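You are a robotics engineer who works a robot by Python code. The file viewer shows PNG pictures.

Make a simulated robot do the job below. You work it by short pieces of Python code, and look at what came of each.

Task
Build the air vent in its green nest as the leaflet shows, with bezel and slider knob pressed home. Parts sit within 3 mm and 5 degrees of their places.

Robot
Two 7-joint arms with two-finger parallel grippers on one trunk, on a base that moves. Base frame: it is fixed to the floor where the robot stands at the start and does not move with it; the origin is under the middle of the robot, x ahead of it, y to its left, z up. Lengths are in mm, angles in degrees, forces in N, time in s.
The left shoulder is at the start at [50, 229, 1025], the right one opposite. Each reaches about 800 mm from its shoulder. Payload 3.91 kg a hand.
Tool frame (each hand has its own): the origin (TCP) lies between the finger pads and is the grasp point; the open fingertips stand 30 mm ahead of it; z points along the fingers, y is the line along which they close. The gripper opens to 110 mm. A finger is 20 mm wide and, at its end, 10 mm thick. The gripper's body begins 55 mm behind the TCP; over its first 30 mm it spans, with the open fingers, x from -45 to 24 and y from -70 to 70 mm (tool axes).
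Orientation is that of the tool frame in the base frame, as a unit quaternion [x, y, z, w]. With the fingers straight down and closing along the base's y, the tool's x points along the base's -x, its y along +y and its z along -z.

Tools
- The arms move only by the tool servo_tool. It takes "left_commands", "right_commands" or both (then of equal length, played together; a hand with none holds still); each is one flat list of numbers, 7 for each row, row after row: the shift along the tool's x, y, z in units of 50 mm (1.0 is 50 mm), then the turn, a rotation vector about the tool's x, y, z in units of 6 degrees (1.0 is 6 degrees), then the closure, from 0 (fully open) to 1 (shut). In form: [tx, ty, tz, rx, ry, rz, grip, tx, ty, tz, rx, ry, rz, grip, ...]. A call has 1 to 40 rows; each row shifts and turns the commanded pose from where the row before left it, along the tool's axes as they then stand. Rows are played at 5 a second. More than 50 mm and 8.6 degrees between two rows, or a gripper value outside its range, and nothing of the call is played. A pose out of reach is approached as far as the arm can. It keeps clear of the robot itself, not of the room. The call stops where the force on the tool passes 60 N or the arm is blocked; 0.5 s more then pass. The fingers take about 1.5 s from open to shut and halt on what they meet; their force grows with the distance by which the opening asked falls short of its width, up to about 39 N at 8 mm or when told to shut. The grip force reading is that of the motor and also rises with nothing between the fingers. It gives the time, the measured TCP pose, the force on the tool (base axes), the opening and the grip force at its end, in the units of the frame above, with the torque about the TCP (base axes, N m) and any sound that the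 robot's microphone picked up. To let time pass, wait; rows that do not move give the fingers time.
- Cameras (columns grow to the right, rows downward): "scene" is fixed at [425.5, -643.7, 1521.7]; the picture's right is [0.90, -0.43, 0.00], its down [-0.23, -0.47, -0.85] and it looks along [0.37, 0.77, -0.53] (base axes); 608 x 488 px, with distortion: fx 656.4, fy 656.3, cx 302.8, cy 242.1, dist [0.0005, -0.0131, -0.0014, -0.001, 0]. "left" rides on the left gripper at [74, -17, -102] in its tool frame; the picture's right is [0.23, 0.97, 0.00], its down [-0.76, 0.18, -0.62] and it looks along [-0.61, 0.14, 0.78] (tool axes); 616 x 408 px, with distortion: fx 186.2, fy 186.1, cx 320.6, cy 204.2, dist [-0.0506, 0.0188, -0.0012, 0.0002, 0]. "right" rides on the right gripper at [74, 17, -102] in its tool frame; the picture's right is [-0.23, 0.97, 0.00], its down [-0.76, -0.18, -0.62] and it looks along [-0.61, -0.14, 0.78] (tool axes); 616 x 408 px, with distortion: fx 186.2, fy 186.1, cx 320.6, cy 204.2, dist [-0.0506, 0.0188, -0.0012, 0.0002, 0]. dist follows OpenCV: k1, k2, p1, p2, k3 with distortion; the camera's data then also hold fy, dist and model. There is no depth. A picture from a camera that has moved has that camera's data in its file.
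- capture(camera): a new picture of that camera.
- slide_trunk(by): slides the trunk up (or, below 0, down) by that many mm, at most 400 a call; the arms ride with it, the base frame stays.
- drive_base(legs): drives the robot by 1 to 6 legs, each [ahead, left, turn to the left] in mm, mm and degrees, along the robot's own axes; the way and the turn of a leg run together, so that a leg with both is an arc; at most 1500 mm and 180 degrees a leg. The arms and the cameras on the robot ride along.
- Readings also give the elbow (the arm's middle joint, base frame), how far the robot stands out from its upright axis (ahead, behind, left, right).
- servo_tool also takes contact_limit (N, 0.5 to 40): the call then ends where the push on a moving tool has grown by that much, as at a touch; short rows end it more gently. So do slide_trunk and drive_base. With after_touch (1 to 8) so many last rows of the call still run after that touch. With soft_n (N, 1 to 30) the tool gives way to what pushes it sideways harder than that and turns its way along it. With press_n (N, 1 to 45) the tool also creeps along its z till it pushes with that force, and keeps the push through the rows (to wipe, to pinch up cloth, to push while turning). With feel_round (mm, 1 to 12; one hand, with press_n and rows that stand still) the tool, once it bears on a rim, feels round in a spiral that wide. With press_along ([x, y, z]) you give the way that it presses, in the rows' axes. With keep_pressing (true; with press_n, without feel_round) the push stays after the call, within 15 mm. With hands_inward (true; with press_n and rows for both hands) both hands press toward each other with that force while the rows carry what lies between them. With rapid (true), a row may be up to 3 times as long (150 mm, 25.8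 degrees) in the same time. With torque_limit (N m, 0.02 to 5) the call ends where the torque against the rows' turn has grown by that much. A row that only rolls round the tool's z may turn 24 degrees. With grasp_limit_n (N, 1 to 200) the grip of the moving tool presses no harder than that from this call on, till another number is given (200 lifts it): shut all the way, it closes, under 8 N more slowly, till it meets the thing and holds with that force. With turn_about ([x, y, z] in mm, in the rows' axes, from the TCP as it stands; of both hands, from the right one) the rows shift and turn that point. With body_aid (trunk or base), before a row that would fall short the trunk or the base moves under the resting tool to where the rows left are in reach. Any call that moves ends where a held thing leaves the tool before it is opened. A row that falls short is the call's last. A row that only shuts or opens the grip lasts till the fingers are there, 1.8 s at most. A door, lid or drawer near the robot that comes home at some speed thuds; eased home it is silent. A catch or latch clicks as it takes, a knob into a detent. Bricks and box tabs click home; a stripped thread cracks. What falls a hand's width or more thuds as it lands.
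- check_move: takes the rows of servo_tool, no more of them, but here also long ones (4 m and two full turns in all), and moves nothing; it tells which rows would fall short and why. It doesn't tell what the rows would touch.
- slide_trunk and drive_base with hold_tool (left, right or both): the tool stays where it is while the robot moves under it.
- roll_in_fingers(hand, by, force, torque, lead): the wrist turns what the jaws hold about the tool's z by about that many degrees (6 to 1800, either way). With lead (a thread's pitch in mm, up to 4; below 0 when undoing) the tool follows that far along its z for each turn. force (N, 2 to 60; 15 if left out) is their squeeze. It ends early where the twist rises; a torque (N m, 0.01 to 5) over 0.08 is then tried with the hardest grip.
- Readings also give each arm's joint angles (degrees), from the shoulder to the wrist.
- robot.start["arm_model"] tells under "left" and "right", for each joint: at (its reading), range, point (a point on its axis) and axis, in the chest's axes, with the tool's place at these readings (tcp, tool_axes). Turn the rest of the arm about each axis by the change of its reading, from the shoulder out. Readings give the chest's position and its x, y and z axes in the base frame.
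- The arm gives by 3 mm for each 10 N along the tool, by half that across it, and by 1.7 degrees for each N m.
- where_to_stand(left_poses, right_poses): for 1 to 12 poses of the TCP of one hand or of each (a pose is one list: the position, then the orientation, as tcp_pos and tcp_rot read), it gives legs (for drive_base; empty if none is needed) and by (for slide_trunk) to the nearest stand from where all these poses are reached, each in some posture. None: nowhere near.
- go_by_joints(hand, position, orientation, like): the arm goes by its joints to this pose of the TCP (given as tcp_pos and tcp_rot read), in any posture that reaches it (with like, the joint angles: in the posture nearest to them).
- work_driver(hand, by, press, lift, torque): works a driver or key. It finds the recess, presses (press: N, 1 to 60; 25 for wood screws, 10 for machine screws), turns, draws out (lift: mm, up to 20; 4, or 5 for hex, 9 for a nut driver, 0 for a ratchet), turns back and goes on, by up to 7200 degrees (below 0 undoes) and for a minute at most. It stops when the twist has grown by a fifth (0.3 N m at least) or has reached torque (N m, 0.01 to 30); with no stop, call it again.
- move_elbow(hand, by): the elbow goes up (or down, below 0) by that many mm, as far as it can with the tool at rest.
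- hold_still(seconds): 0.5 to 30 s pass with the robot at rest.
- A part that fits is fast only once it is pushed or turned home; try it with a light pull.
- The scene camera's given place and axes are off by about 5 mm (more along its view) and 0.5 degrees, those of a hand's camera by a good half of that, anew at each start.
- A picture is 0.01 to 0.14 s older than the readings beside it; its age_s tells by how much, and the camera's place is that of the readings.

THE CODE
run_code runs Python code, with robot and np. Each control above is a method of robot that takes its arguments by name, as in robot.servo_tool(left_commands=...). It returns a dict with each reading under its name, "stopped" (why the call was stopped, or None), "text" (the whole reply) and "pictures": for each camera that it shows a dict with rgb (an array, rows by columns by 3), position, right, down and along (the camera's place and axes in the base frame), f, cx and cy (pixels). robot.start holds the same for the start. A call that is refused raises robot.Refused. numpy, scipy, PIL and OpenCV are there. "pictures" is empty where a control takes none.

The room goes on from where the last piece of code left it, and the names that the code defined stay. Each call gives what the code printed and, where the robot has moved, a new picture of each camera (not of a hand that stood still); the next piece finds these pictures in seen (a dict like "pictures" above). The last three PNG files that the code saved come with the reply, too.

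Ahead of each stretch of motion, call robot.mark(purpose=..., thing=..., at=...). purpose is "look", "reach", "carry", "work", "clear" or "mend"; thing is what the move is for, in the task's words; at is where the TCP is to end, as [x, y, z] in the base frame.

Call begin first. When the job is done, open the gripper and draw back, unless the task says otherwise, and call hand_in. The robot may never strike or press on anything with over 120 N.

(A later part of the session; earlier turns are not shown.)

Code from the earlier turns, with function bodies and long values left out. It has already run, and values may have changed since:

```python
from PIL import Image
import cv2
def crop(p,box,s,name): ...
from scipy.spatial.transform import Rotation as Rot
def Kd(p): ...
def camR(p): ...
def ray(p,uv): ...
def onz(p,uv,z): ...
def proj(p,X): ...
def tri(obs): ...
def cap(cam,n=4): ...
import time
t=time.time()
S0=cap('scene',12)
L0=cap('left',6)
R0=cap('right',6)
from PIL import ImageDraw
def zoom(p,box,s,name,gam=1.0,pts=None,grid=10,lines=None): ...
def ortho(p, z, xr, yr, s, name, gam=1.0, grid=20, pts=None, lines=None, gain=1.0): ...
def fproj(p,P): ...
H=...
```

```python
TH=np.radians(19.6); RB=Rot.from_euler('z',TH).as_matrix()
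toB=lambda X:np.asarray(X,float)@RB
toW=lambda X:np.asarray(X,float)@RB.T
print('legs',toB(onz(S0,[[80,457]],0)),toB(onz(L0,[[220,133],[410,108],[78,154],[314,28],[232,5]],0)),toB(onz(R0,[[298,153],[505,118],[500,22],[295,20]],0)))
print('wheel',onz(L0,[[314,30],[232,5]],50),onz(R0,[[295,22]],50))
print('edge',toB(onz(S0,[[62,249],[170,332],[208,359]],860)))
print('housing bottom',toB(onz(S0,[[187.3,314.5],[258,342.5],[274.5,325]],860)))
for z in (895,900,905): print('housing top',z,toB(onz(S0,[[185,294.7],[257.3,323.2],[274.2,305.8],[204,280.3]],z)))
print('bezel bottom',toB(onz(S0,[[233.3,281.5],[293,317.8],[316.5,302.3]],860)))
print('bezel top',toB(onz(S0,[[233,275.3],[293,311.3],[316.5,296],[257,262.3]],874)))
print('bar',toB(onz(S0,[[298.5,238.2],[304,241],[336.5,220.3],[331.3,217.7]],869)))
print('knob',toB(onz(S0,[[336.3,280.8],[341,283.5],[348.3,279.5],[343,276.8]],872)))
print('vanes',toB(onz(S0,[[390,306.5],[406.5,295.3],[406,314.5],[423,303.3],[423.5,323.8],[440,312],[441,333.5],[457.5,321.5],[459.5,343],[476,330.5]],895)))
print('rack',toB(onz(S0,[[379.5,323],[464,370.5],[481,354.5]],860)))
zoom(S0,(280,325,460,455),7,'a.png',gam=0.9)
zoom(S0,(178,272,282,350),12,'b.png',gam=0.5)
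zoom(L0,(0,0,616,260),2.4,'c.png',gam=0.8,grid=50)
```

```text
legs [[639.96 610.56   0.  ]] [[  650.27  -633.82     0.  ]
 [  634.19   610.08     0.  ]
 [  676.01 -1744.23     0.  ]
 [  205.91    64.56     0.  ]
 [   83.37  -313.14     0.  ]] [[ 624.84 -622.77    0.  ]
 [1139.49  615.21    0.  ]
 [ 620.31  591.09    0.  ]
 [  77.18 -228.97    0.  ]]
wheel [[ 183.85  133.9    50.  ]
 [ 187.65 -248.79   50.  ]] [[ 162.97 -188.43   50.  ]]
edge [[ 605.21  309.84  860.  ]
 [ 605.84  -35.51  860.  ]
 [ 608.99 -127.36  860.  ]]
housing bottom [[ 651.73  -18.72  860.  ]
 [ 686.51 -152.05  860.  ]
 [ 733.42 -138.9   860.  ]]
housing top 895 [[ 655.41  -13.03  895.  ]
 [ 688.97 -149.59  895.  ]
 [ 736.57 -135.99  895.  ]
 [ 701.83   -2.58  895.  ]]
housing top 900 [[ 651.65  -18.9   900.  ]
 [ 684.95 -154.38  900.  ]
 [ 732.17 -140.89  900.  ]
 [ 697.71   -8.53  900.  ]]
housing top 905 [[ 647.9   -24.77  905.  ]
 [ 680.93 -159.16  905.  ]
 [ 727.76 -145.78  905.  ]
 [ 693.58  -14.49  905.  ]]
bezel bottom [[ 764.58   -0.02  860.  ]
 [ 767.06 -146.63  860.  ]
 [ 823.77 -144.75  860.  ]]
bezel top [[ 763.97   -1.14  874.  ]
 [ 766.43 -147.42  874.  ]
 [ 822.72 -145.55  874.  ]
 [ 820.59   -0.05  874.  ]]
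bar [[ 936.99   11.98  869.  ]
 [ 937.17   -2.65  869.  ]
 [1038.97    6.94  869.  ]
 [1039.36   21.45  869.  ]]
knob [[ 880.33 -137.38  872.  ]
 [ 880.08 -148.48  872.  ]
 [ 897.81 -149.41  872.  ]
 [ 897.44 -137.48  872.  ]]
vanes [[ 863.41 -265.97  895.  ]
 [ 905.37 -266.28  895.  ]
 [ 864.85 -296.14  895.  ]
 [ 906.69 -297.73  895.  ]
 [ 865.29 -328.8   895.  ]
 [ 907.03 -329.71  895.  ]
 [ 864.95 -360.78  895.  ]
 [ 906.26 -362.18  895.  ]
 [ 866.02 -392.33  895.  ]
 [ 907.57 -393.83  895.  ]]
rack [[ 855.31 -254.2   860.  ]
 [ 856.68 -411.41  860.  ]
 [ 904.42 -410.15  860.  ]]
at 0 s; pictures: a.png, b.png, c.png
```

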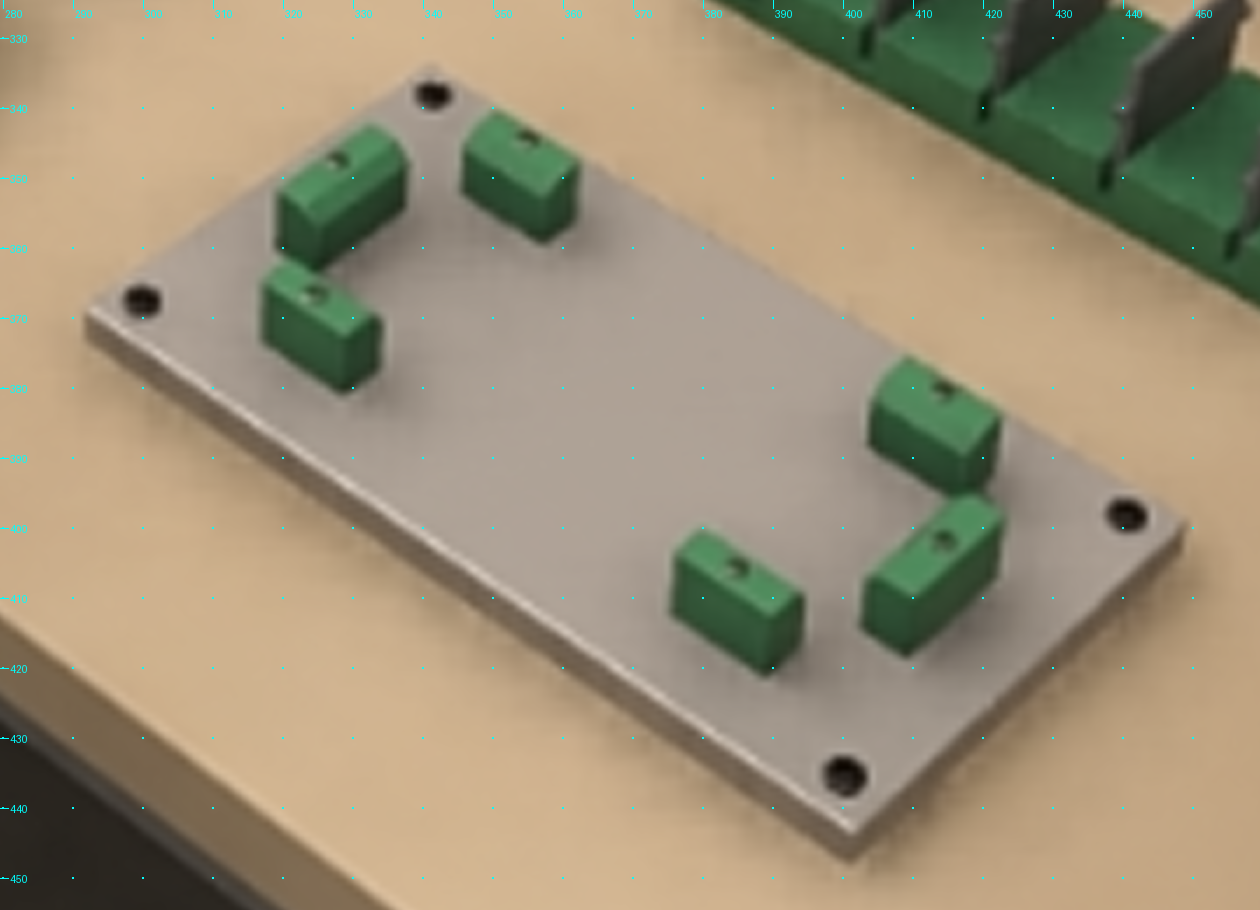

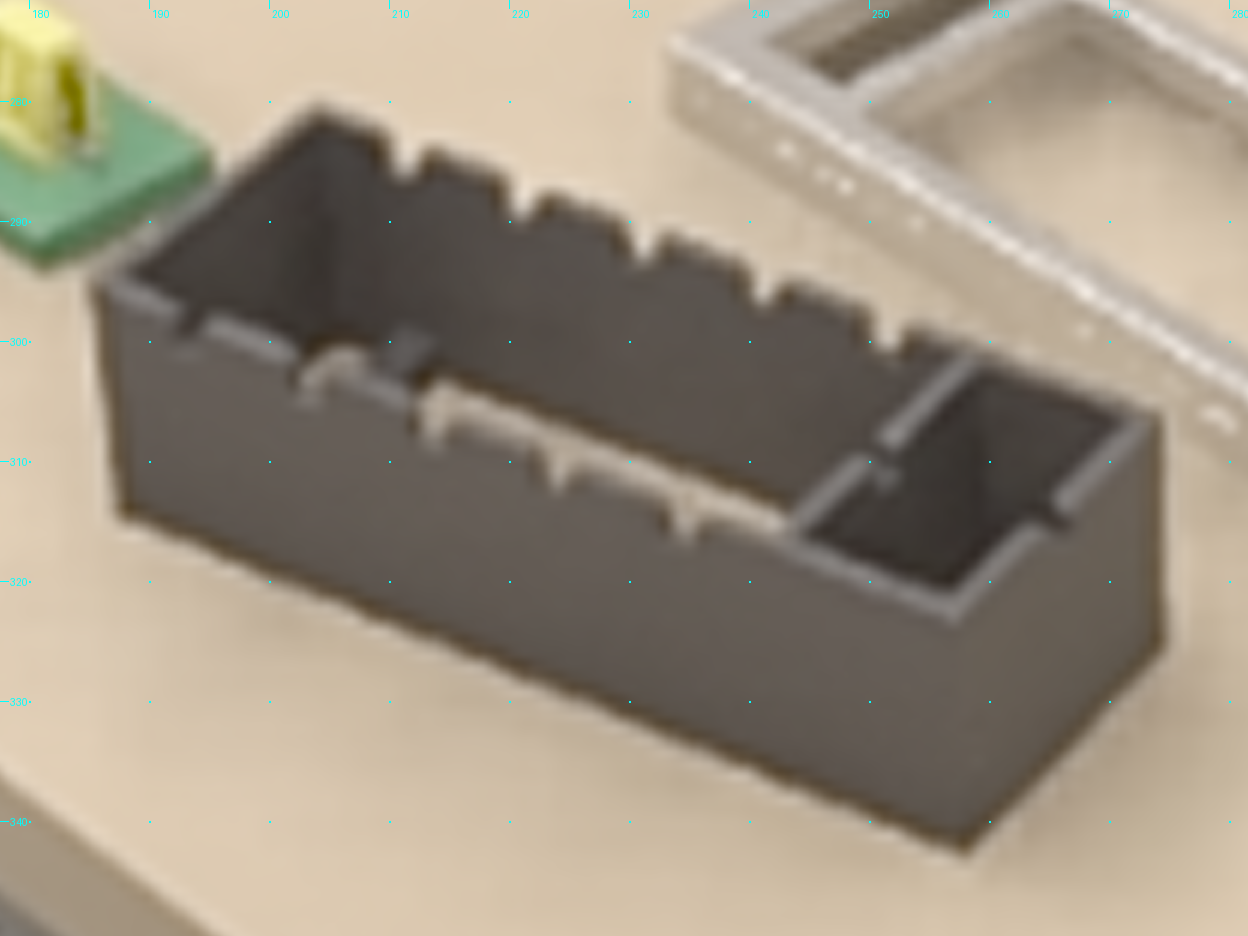

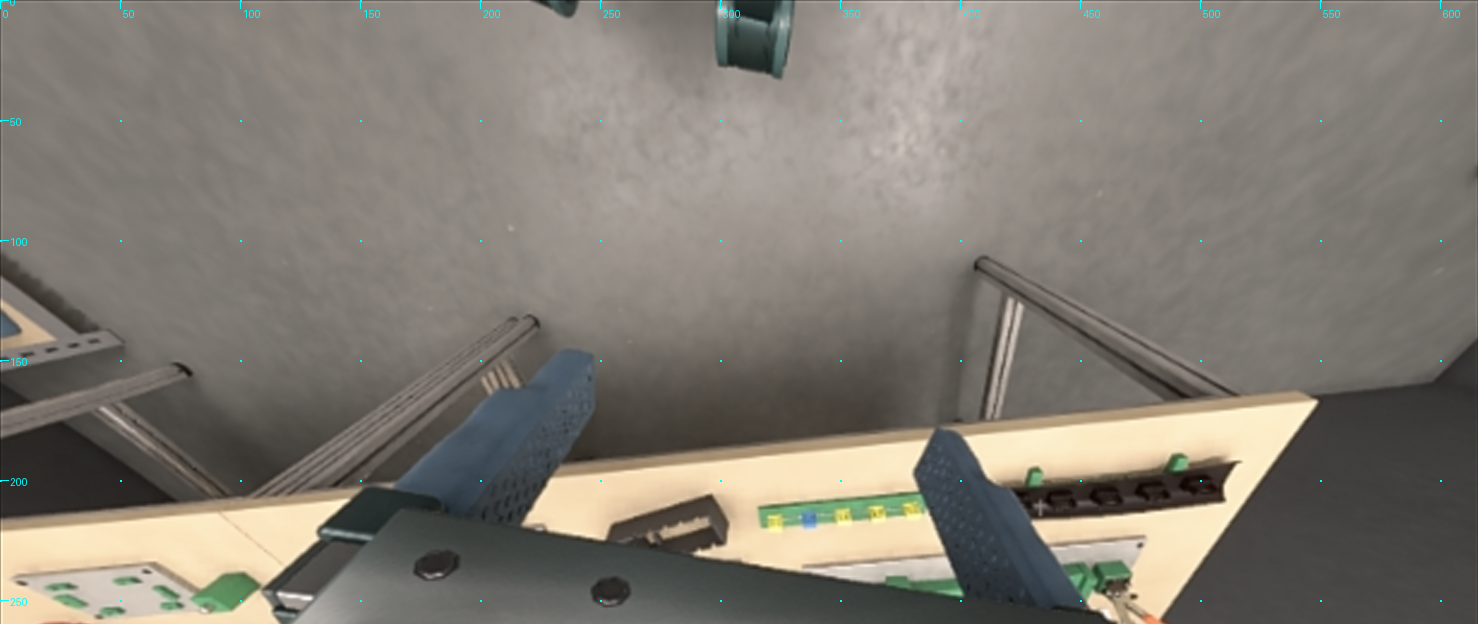

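```python
from scipy.optimize import least_squares
TH=np.radians(20.2); RB=Rot.from_euler('z',TH).as_matrix()
print('nest holes',toB(onz(S0,[[299.8,367.5],[341.3,338],[440.3,398],[400,435.3]],866)))
AM=robot.start['arm_model']
def fk(h,q):
    m=AM[h]; R=np.eye(3); t=np.zeros(3); pts=[]
    for i in range(7):
        a=np.array(m['axis'][i]); p=np.array(m['point'][i]); pts.append(R@p+t)
        Ri=Rot.from_rotvec(a/np.linalg.norm(a)*np.radians(q[i]-m['at'][i])).as_matrix()
        t=t+R@(p-Ri@p); R=R@Ri
    return R@np.array(m['tcp'])+t, R@np.array(m['tool_axes']).T, pts
DOWN=np.diag([-1.,1,-1])
def Rb(psi,pitch=0): # tool orientation in bench frame; pitch>0: fingers lean away from the camera side
    return Rot.from_euler('z',psi,degrees=True).as_matrix()@Rot.from_euler('y',-pitch,degrees=True).as_matrix()@DOWN
def ik(h,P,R,q0,w=0.02):
    rg=np.array(AM[h]['range']); mid=rg.mean(1); half=(rg[:,1]-rg[:,0])/2
    def f(q):
        p,r,_=fk(h,q); return np.r_[p-P,Rot.from_matrix(r@R.T).as_rotvec()*300,w*10*((q-mid)/half)**3]
    s=least_squares(f,np.clip(q0,rg[:,0]+.1,rg[:,1]-.1),bounds=(rg[:,0],rg[:,1]),max_nfev=60)
    return s.x,np.linalg.norm(s.fun[:6])
poses={'hous+':(692,-88,905,103),'hous-':(692,-88,905,-77),'nest+':(728,-338,910,90),'nest-':(728,-338,910,-90),'nest0':(728,-338,930,0),'nestup':(728,-338,1000,0),'bar':(988,0,892,5),'vane':(882,-400,915,0),'wheel':(882,-485,915,0),'bez+':(793,-82,893,90),'bez-':(793,-82,893,-90),'knob':(887,-152,893,0)}
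for st in [(400,-60,1180),(400,-60,1250)]:
    print(st)
    for k,(u,v,z,psi) in poses.items():
        q0=np.array(AM['right']['at']); q0[6]=np.clip(q0[6]-psi,-170,170)
        q,e=ik('right',np.array([u,v,z])-st,Rb(psi),q0); print(' ',k,q.round(0),round(e,1),(fk('right',q)[2][3]+st).round(0))
def W7(u,v,z,psi,pitch=0): return list(toW([u,v,z]))+list(Rot.from_matrix(RB@Rb(psi,pitch)).as_quat())
print(robot.where_to_stand(right_poses=[W7(*p) for p in poses.values()])['text'])
```

```text
nest holes [[ 685.25 -249.02  866.  ]
 [ 776.78 -248.46  866.  ]
 [ 776.47 -430.01  866.  ]
 [ 684.77 -430.55  866.  ]]
(400, -60, 1180)
  hous+ [ 113.    7. -128.  124.  -90.   49. -172.] 8.5 [ 740. -310. 1289.]
  hous- [  89.   19. -107.  123. -100.   76.    2.] 0.0 [ 749. -374. 1169.]
  nest+ [ 118.   47. -147.  139. -114.   58. -172.] 77.3 [ 652. -508. 1267.]
  nest- [  71.   73.  -87.  130. -104.   82.  -32.] 0.0 [ 555. -579. 1146.]
  nest0 [  77.   74.  -89.  131. -100.   84. -122.] 0.0 [ 554. -581. 1156.]
  nestup [  94.   74.  -92.  132.  -88.   91. -122.] 0.0 [ 553. -582. 1186.]
  bar [  80.  -23.  -90.   10.  -95.   81. -152.] 6.2 [ 723. -149. 1130.]
  vane [  83.   59.  -94.   92.  -94.   80. -147.] 0.0 [ 624. -545. 1158.]
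  wheel [  81.   65.  -91.   84.  -93.   80. -161.] 0.0 [ 596. -562. 1156.]
  bez+ [ 105.   10. -125.  109.  -90.   56. -172.] 32.6 [ 751. -328. 1247.]
  bez- [  86.   19. -104.  103.  -97.   76.   -5.] 0.0 [ 749. -370. 1156.]
  knob [  85.   25. -101.   88.  -94.   77. -117.] 0.0 [ 737. -403. 1152.]
(400, -60, 1250)
  hous+ [  98.    8. -129.  118. -102.   52. -172.] 0.0 [ 758. -315. 1281.]
  hous- [  76.   20. -108.  117. -113.   77.   -0.] 0.0 [ 738. -375. 1172.]
  nest+ [ 104.   47. -147.  131. -124.   54. -172.] 62.8 [ 666. -509. 1288.]
  nest- [  61.   69.  -89.  124. -114.   75.  -32.] 0.0 [ 561. -572. 1188.]
  nest0 [  65.   71.  -90.  126. -111.   76. -122.] 0.0 [ 560. -575. 1198.]
  nestup [  77.   74.  -89.  131. -100.   84. -122.] 0.0 [ 554. -581. 1226.]
  bar [  73.  -23.  -91.    8.  -98.   73. -152.] 18.9 [ 715. -149. 1166.]
  vane [  73.   56.  -92.   87.  -99.   73. -148.] 0.0 [ 629. -536. 1194.]
  wheel [  71.   62.  -90.   79.  -96.   72. -162.] 0.0 [ 604. -553. 1198.]
  bez+ [ 102.    2. -138.  102.  -90.   42. -172.] 24.7 [ 756. -285. 1302.]
  bez- [  75.   18. -103.   97. -107.   74.   -7.] 0.0 [ 740. -365. 1169.]
  knob [  76.   23. -100.   82. -101.   73. -119.] 0.0 [ 733. -393. 1176.]
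legs: [[375.0, 150.0, 0.0], [0.0, 0.0, 30.0]]
by: 0.0
at 0 s; pictures: scene
```

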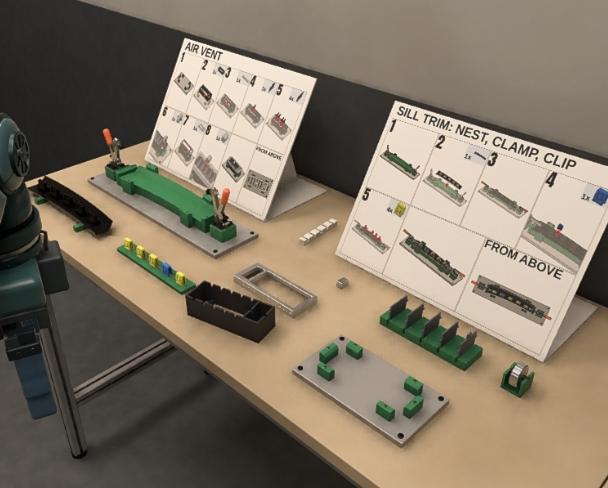

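```python
ST={}
def upd(r,show=True):
    global ST
    ST=r
    if show:
        P,R=pose(); e=Rot.from_matrix(R@DOWN.T).as_euler('ZYX',degrees=True)
        print('t',r['time'],'stop',r['stopped'],'| P',P,'psi,tilt',e,'| F',toB(r['right_wrist_force']),'M',toB(r['right_moment']),'gap',r['right_finger_gap'],'gf',r['right_grip_force'])
        ex={k:v for k,v in r.items() if k not in robot.start and k!='pictures'}
        if ex: print('   ',ex)
    return r
def pose(h='right',r=None):
    r=r or ST
    return toB(r[h+'_tcp_pos']),RB.T@Rot.from_quat(r[h+'_tcp_rot']).as_matrix()
def mark(purpose,thing,P): robot.mark(purpose=purpose,thing=thing,at=[float(round(x,1)) for x in toW(P)])
mark('reach','air vent housing',[810,-102,1290])
upd(robot.slide_trunk(by=165))
r=upd(robot.drive_base(legs=[[403,91,20.3]]))
print(r['text'])
```

```text
t 2.4 stop None | P [ 332.43 -252.3  1288.  ] psi,tilt [-20.2    0.     0.11] | F [-0.5   0.08  0.6 ] M [-0.05  0.01 -0.01] gap 110.0 gf 0.1
t 5.2 stop None | P [ 807.77 -100.82 1287.4 ] psi,tilt [0.19 0.   0.  ] | F [-0.02  0.22 -0.1 ] M [-0.03  0.01 -0.04] gap 110.0 gf 0.1
time: 5.2
left_tcp_pos: [641.8, 482.9, 1324.8]
left_tcp_rot: [-0.178, 0.984, -0.001, 0.001]
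left_wrist_force: [0.4, 0.6, -1.1]
left_moment: [0.02, 0.01, 0.02]
left_finger_gap: 110.2
left_grip_force: 0.1
left_joint angles: [140.7, 43.3, -96.2, 93.2, 130.6, -115.2, 57.5]
left_elbow: [417.1, 625.9, 1373.4]
right_tcp_pos: [792.9, 184.3, 1287.4]
right_tcp_rot: [-0.177, 0.984, 0.0, 0.0]
right_wrist_force: [-0.1, 0.2, -0.1]
right_moment: [-0.03, 0.0, -0.04]
right_finger_gap: 110.0
right_grip_force: 0.1
right_joint angles: [122.2, 29.5, -79.4, 88.6, -60.0, 115.1, -111.4]
right_elbow: [769.4, -82.0, 1341.4]
trunk travel left (down, up): [-410.0, 93.0]
robot x, y, heading: [377.7, 158.3, 20.6]
stands out: [444.0, 295.0, 492.0, 431.0]
chest position: [376.2, 159.7, 1189.4]
chest axes: [[0.9374, 0.3484, -0.0004], [-0.3484, 0.9374, -0.0002], [0.0003, 0.0003, 1.0]]
at 5 s; pictures: scene, right, left
```

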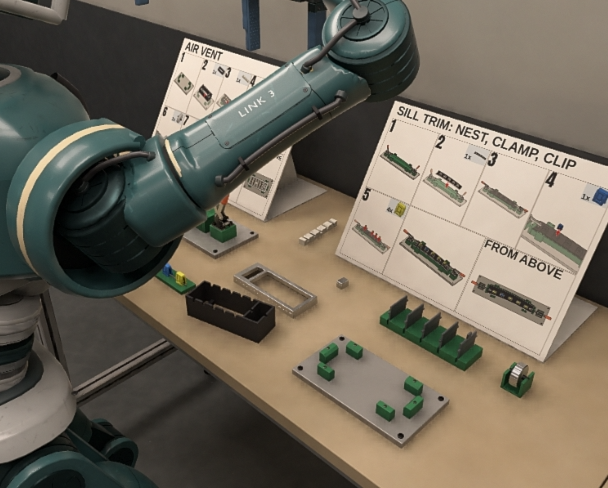

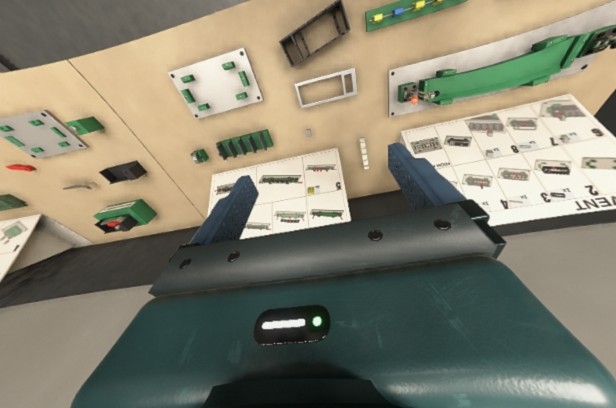

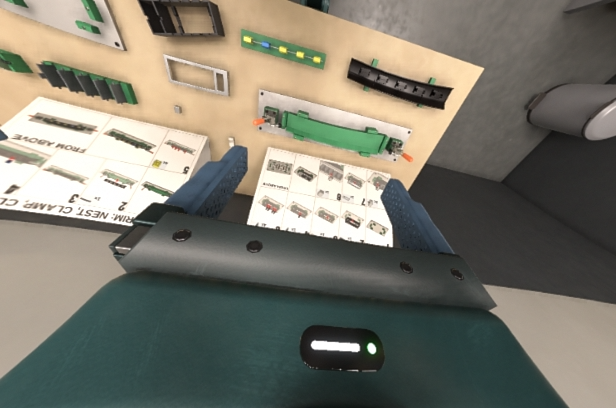

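```python
def cap(cam,n=4):
    rs=[robot.capture(camera=cam) for i in range(n)]; ps=[r['pictures'][cam] for r in rs]
    p=dict(ps[-1]); p['f32']=np.mean([q['rgb'].astype(np.float32) for q in ps],0); p['rgb']=np.clip(p['f32']+.5,0,255).astype(np.uint8)
    return tob(p,cam,ST)
def tob(p,cam,r):
    p=dict(p)
    for k in ('position','right','down','along'): p[k]=toB(p[k])
    p['cam']=cam; p['raw']=(p['position'].copy(),camR(p)); p['tcp']=pose('right' if cam=='scene' else cam,r); p['gap']=r['right_finger_gap' if cam!='left' else 'left_finger_gap']
    return p
S0=tob(S0,'scene',robot.start);L0=tob(L0,'left',robot.start);R0=tob(R0,'right',robot.start)
R1=cap('right',6);L1=cap('left',6);S1=cap('scene',6)
print(robot.capture(camera='right')['text'])
zoom(R1,(155,0,400,180),6,'a.png',gam=0.8)
zoom(L1,(120,0,280,130),8,'b.png',gam=0.8)
zoom(R1,(395,85,616,230),6,'c.png',gam=1.5,grid=0); Image.open('c.png').rotate(180).save('c.png')
```

```text
taken
at 5 s; pictures: a.png, b.png, c.png
```

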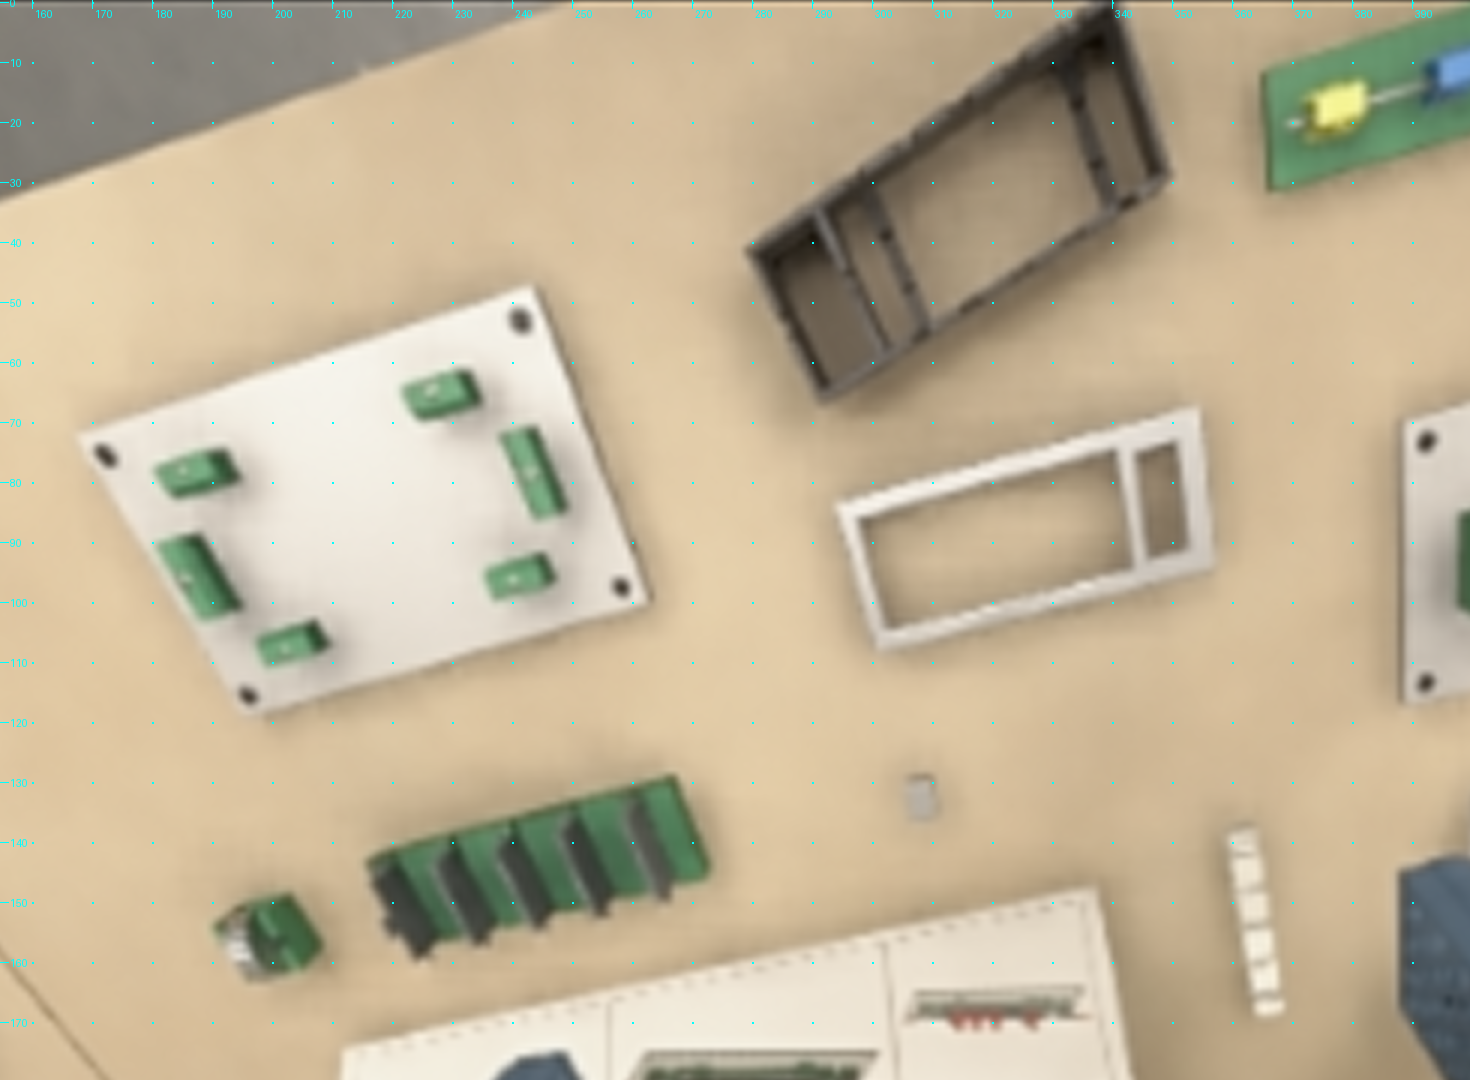

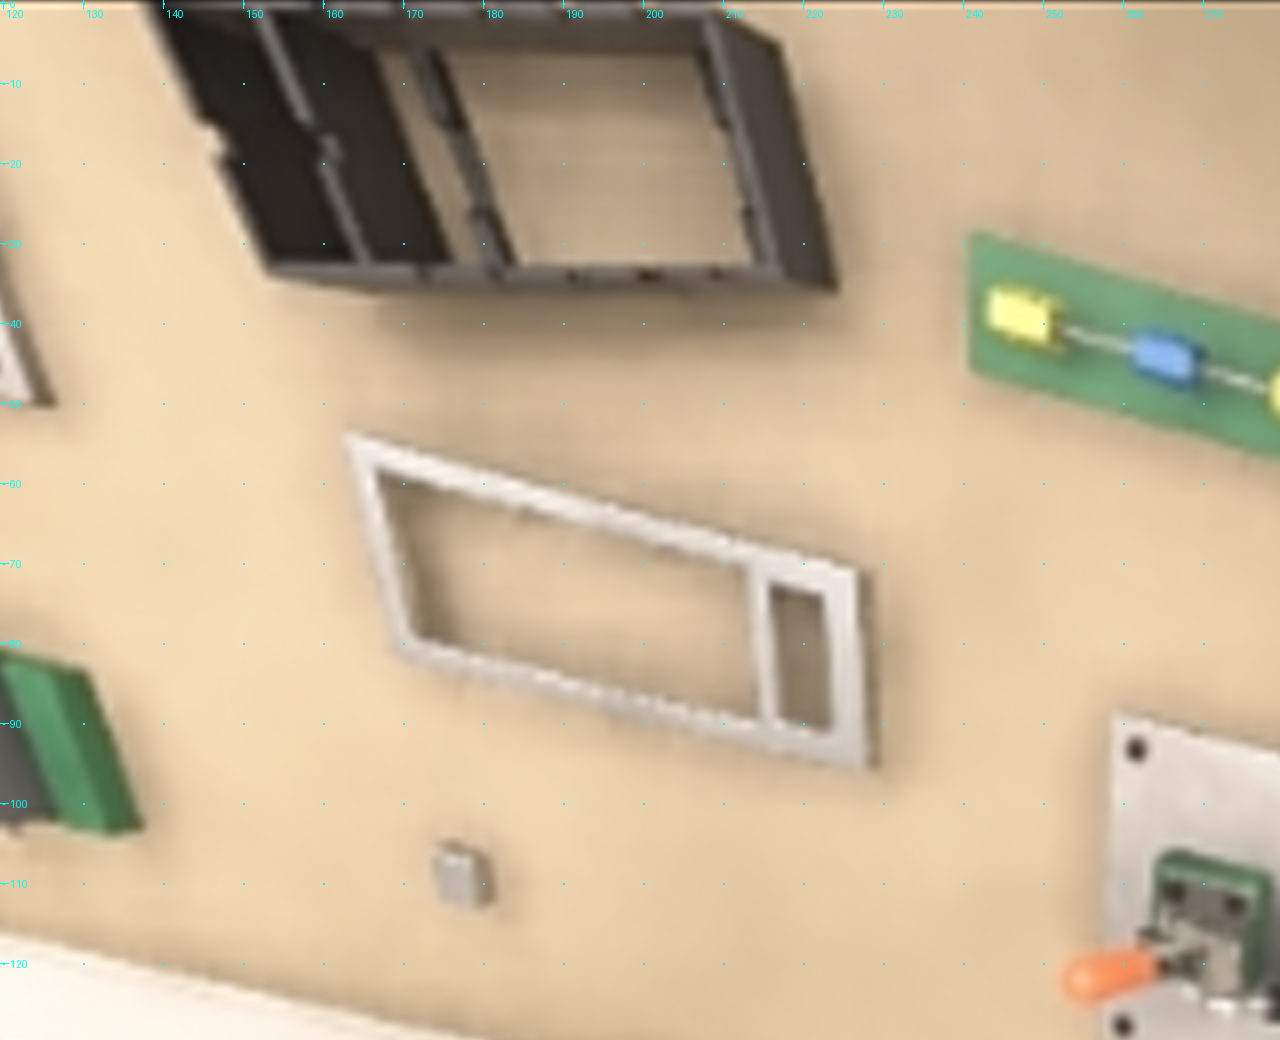

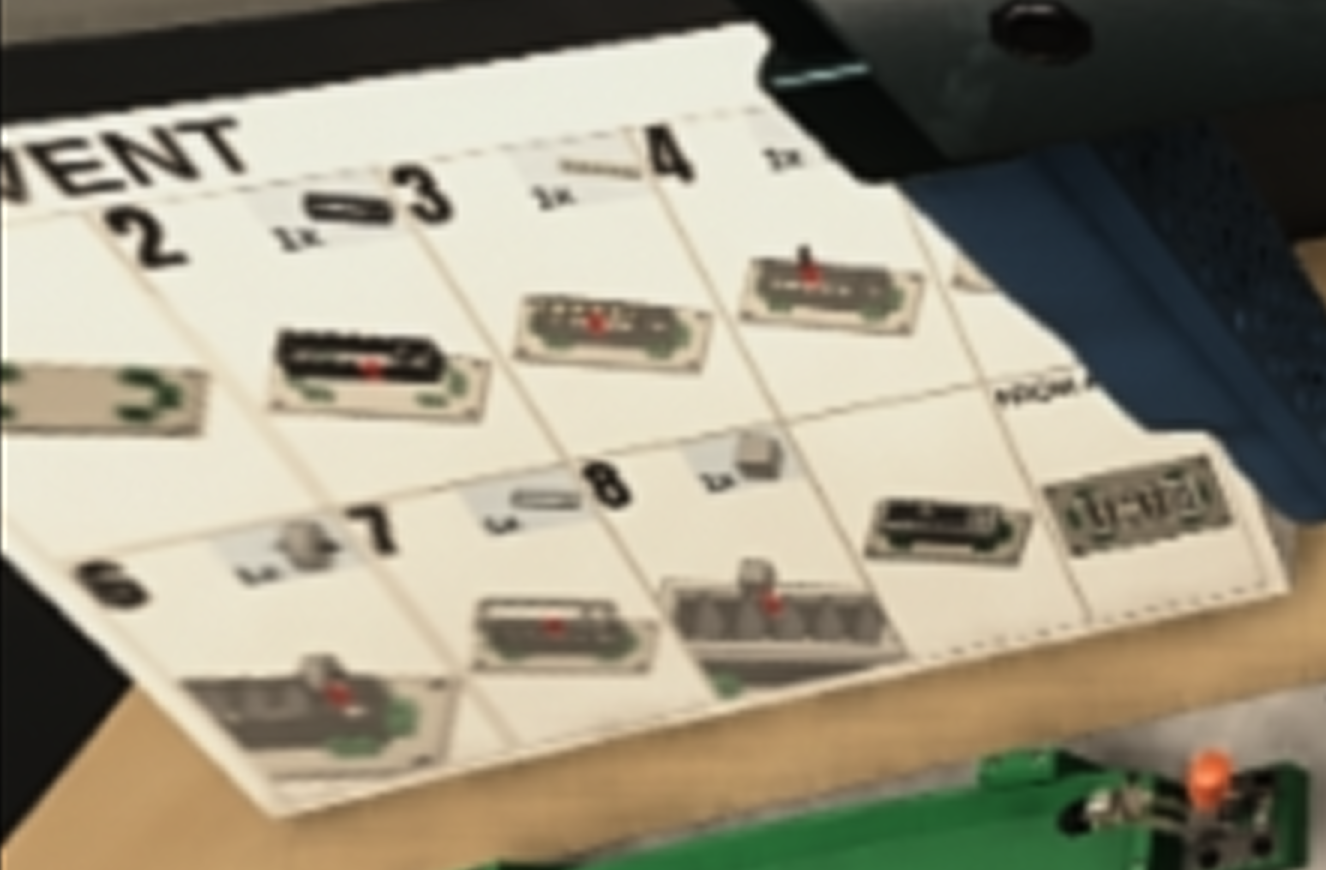

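```python
for a,b in [((299.8,367.5),(241.3,52.8)),((341.3,338),(258,97.3)),((440.3,398),(195.8,115.4)),((400,435.3),(172,75.4))]:
    print(tri([(S0,a),(R1,b)]))
print(tri([(S0,(214.8,250.8)),(R1,(392.3,73)),(L1,(261.5,93.2))]))
print('housing',onz(R1,[[278.5,41],[291.5,67.2],[349.8,29.8]],900))
print('bar',onz(R1,[[359,138],[363.8,137],[368.5,168.5],[364,169.3]],869))
print('leaflet',onz(R1,[[337.3,147.3],[401.3,131]],860), tri([(S0,(395,100.5)),(R1,(351,221))]))
def plan(way,grip,h='right',v=45,w=8.0,start=None,g0=None,ease=True):
    """way: list of (P,R) in the bench frame; smooth rows through them"""
    P0,R0_=start or pose(h); pts=[(np.array(P0,float),R0_)]+[(np.array(a,float),b) for a,b in way]
    cost=[max(np.linalg.norm(b[0]-a[0])/v,np.degrees(Rot.from_matrix(a[1].T@b[1]).magnitude())/w,1e-6) for a,b in zip(pts,pts[1:])]
    C=np.r_[0,np.cumsum(cost)]; tot=C[-1]
    n=max(1,int(np.ceil(tot+(1.0 if ease and tot>1 else 0))))
    wt=np.ones(n)
    if ease and n>2: wt[0]=wt[-1]=.5
    ss=np.cumsum(wt)/wt.sum()*tot
    rows=[];Pp,Rp=pts[0]
    for k,s in enumerate(ss):
        i=min(np.searchsorted(C,s,side='right')-1,len(cost)-1); t=(s-C[i])/cost[i]
        P=pts[i][0]+t*(pts[i+1][0]-pts[i][0]); R=pts[i][1]@Rot.from_rotvec(t*Rot.from_matrix(pts[i][1].T@pts[i+1][1]).as_rotvec()).as_matrix()
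        g=grip if g0 is None else g0+(grip-g0)*(k+1)/n
        rows.append(list(Rp.T@(P-Pp)/50)+list(np.degrees(Rot.from_matrix(Rp.T@R).as_rotvec())/6)+[g]); Pp,Rp=P,R
    return rows
flat=lambda rows:[float(x) for r_ in rows for x in r_]
G=lambda mm:float(np.clip(1-mm/110.,0,1))
still=lambda g,n=1:[[0,0,0,0,0,0,g]]*n
def go(way,grip,v=45,w=8.0,hold=0,**kw):
    return upd(robot.servo_tool(right_commands=flat(plan(way,grip,v=v,w=w)+still(grip,hold)),**kw))
def chk(way,grip=0,**kw): print(robot.check_move(right_commands=flat(plan(way,grip,**kw)))['text'])
chk([((692,-88,990),Rb(-76.5))])
```

```text
(array([ 681.02, -252.96,  871.27]), [array([-0.1,  0. ]), array([-0. ,  0.1])])
(array([ 770.69, -253.3 ,  872.43]), [array([-0.1,  0. ]), array([-0. ,  0.1])])
(array([ 770.77, -432.29,  871.22]), [array([-0.6,  0.2]), array([-0.1,  0.3])])
(array([ 680.59, -432.56,  870.64]), [array([-0.4,  0.2]), array([-0. ,  0.3])])
(array([796.05,  76.23, 869.99]), [array([1.4, 0.8]), array([2.1, 0.3]), array([-0.8, -1.4])])
housing [[ 684.22 -161.48  900.  ]
 [ 731.7  -149.63  900.  ]
 [ 700.19  -19.11  900.  ]]
bar [[ 930.24  -20.61  869.  ]
 [ 930.4    -7.16  869.  ]
 [1032.4    -1.59  869.  ]
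 [1032.06  -15.59  869.  ]]
leaflet [[946.96 -84.76 860.  ]
 [939.87  99.02 860.  ]] (array([1033.26,  -99.76, 1122.67]), [array([-14.8,  11.2]), array([-4.8, 13.6])])
every row is in reach
at 5 s; pictures: scene
```

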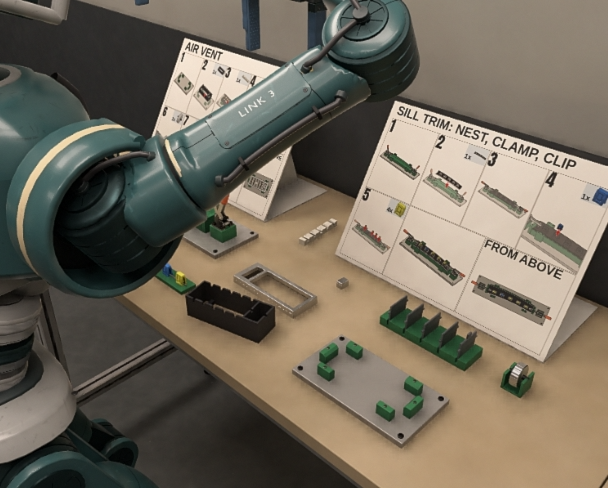

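```python
mark('reach','air vent housing',[690,-90,985])
r=go([((690,-90,985),Rb(-76.3))],G(76))
print(r['text'])
R2=cap('right',6);S2=cap('scene',4)
zoom(R2,(160,20,480,240),4.5,'a.png',gam=0.7)
```

```text
t 7.8 stop None | P [687.26 -88.66 987.4 ] psi,tilt [-76.25   0.2   -0.11] | F [ 0.07  0.19 -0.2 ] M [ 0.02 -0.01  0.  ] gap 76.0 gf 0.0
    {"right joints allow a turn about the tool's z of": [180.0, -160.0]}
time: 7.8
left_tcp_pos: [641.7, 482.6, 1325.1]
left_tcp_rot: [-0.178, 0.984, 0.0, 0.001]
left_wrist_force: [0.2, -0.3, -0.3]
left_moment: [0.03, -0.02, -0.03]
left_finger_gap: 110.2
left_grip_force: 0.0
left_joint angles: [140.7, 43.2, -96.2, 93.2, 130.6, -115.2, 57.5]
left_elbow: [417.8, 632.8, 1375.5]
right_tcp_pos: [675.6, 154.1, 987.4]
right_tcp_rot: [0.47, 0.883, 0.0, -0.002]
right_wrist_force: [0.0, 0.2, -0.2]
right_moment: [0.02, 0.0, 0.0]
right_finger_gap: 76.0
right_grip_force: 0.0
right_joint angles: [111.1, 35.2, -113.5, 137.5, -86.1, 70.1, -5.3]
right_elbow: [793.7, -104.2, 1277.1]
right joints allow a turn about the tool's z of: [180.0, -160.0]
trunk travel left (down, up): [-410.0, 93.0]
robot x, y, heading: [378.1, 158.5, 20.6]
stands out: [406.0, 295.0, 492.0, 460.0]
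chest position: [376.2, 159.5, 1189.3]
chest axes: [[0.9373, 0.3485, 0.0], [-0.3485, 0.9373, 0.0001], [0.0, -0.0001, 1.0]]
at 8 s; pictures: scene, right, a.png
```

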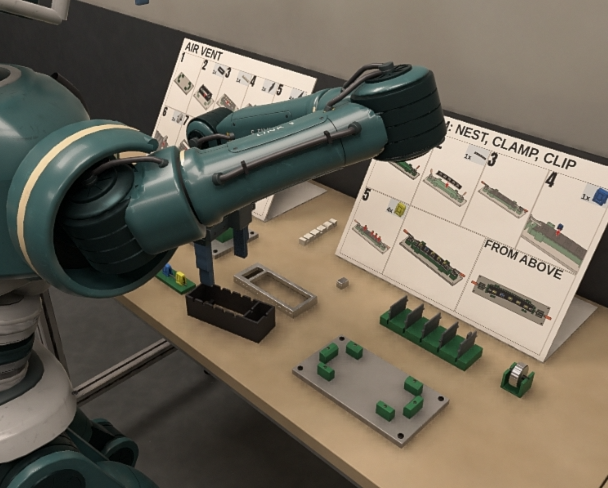

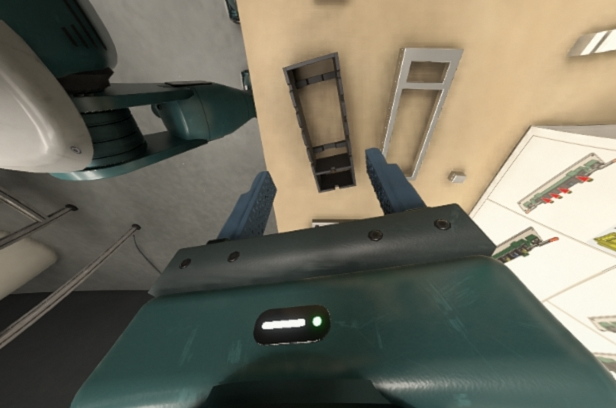

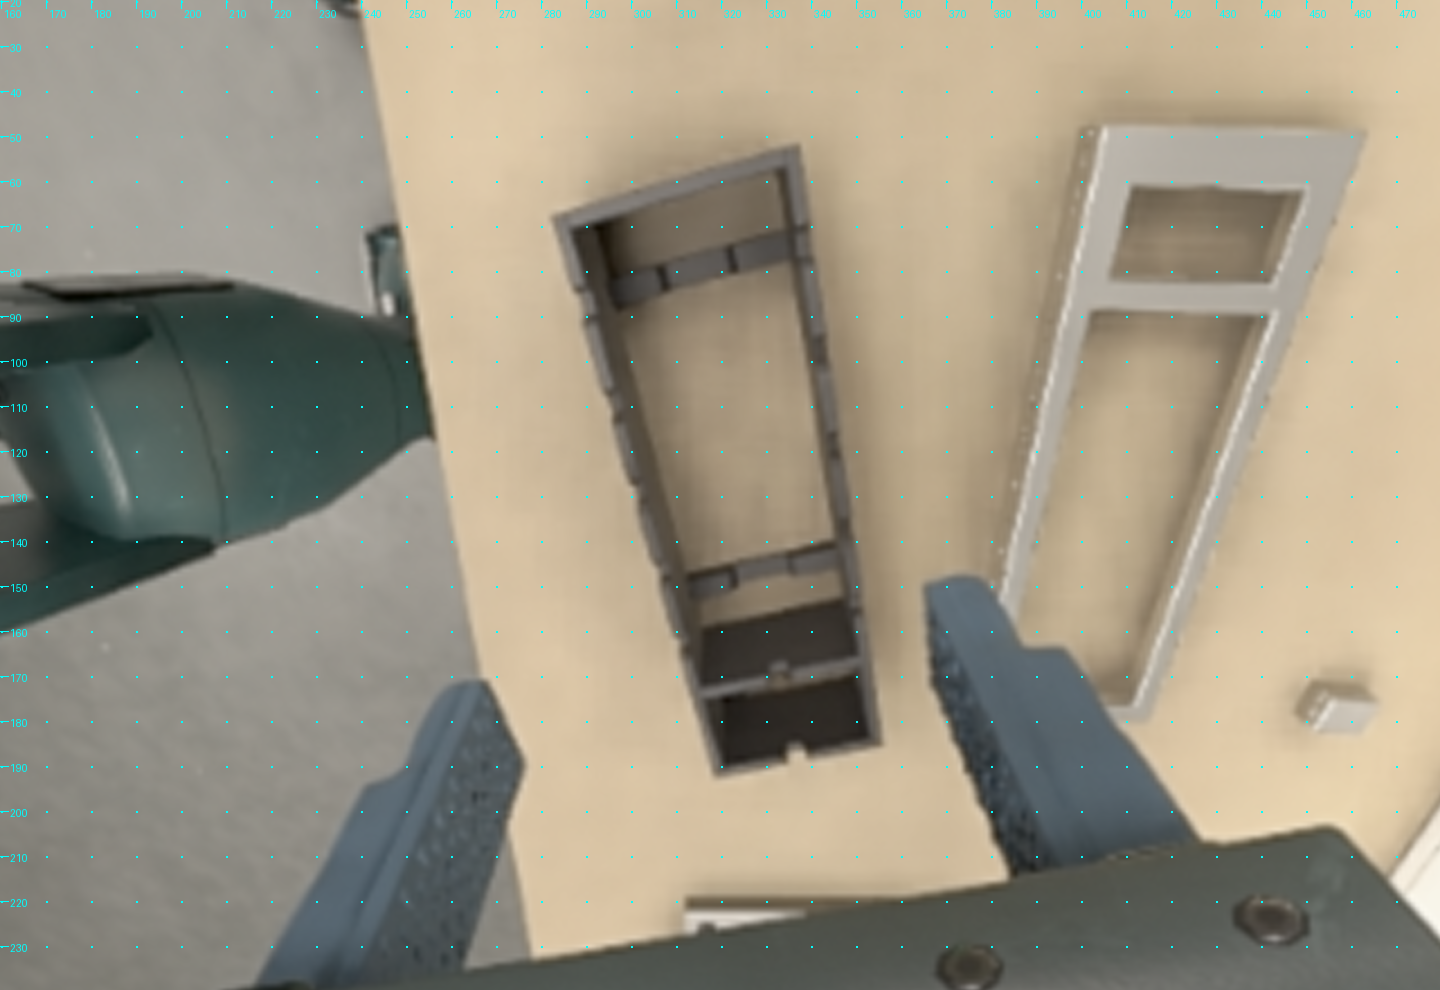

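```python
zoom(R2,(275,42,365,200),8,'a.png',gam=0.6)
zoom(R2,(215,140,435,245),6.5,'b.png',gam=0.6)
zoom(S2,(185,195,265,295),11,'c.png',gam=0.6)
for p in (R0,R1,R2):
    P,R=p['tcp']; print(R.T@(p['raw'][0]-P), np.degrees(Rot.from_matrix(R.T@p['raw'][1]).as_rotvec()))
```

```text
[  75.     17.   -102.37] [-27.32 -34.65  98.83]
[  74.91   15.16 -103.5 ] [-27.37 -34.49  98.91]
[  72.59   17.33 -101.48] [-27.53 -34.5   98.98]
at 8 s; pictures: a.png, b.png, c.png
```

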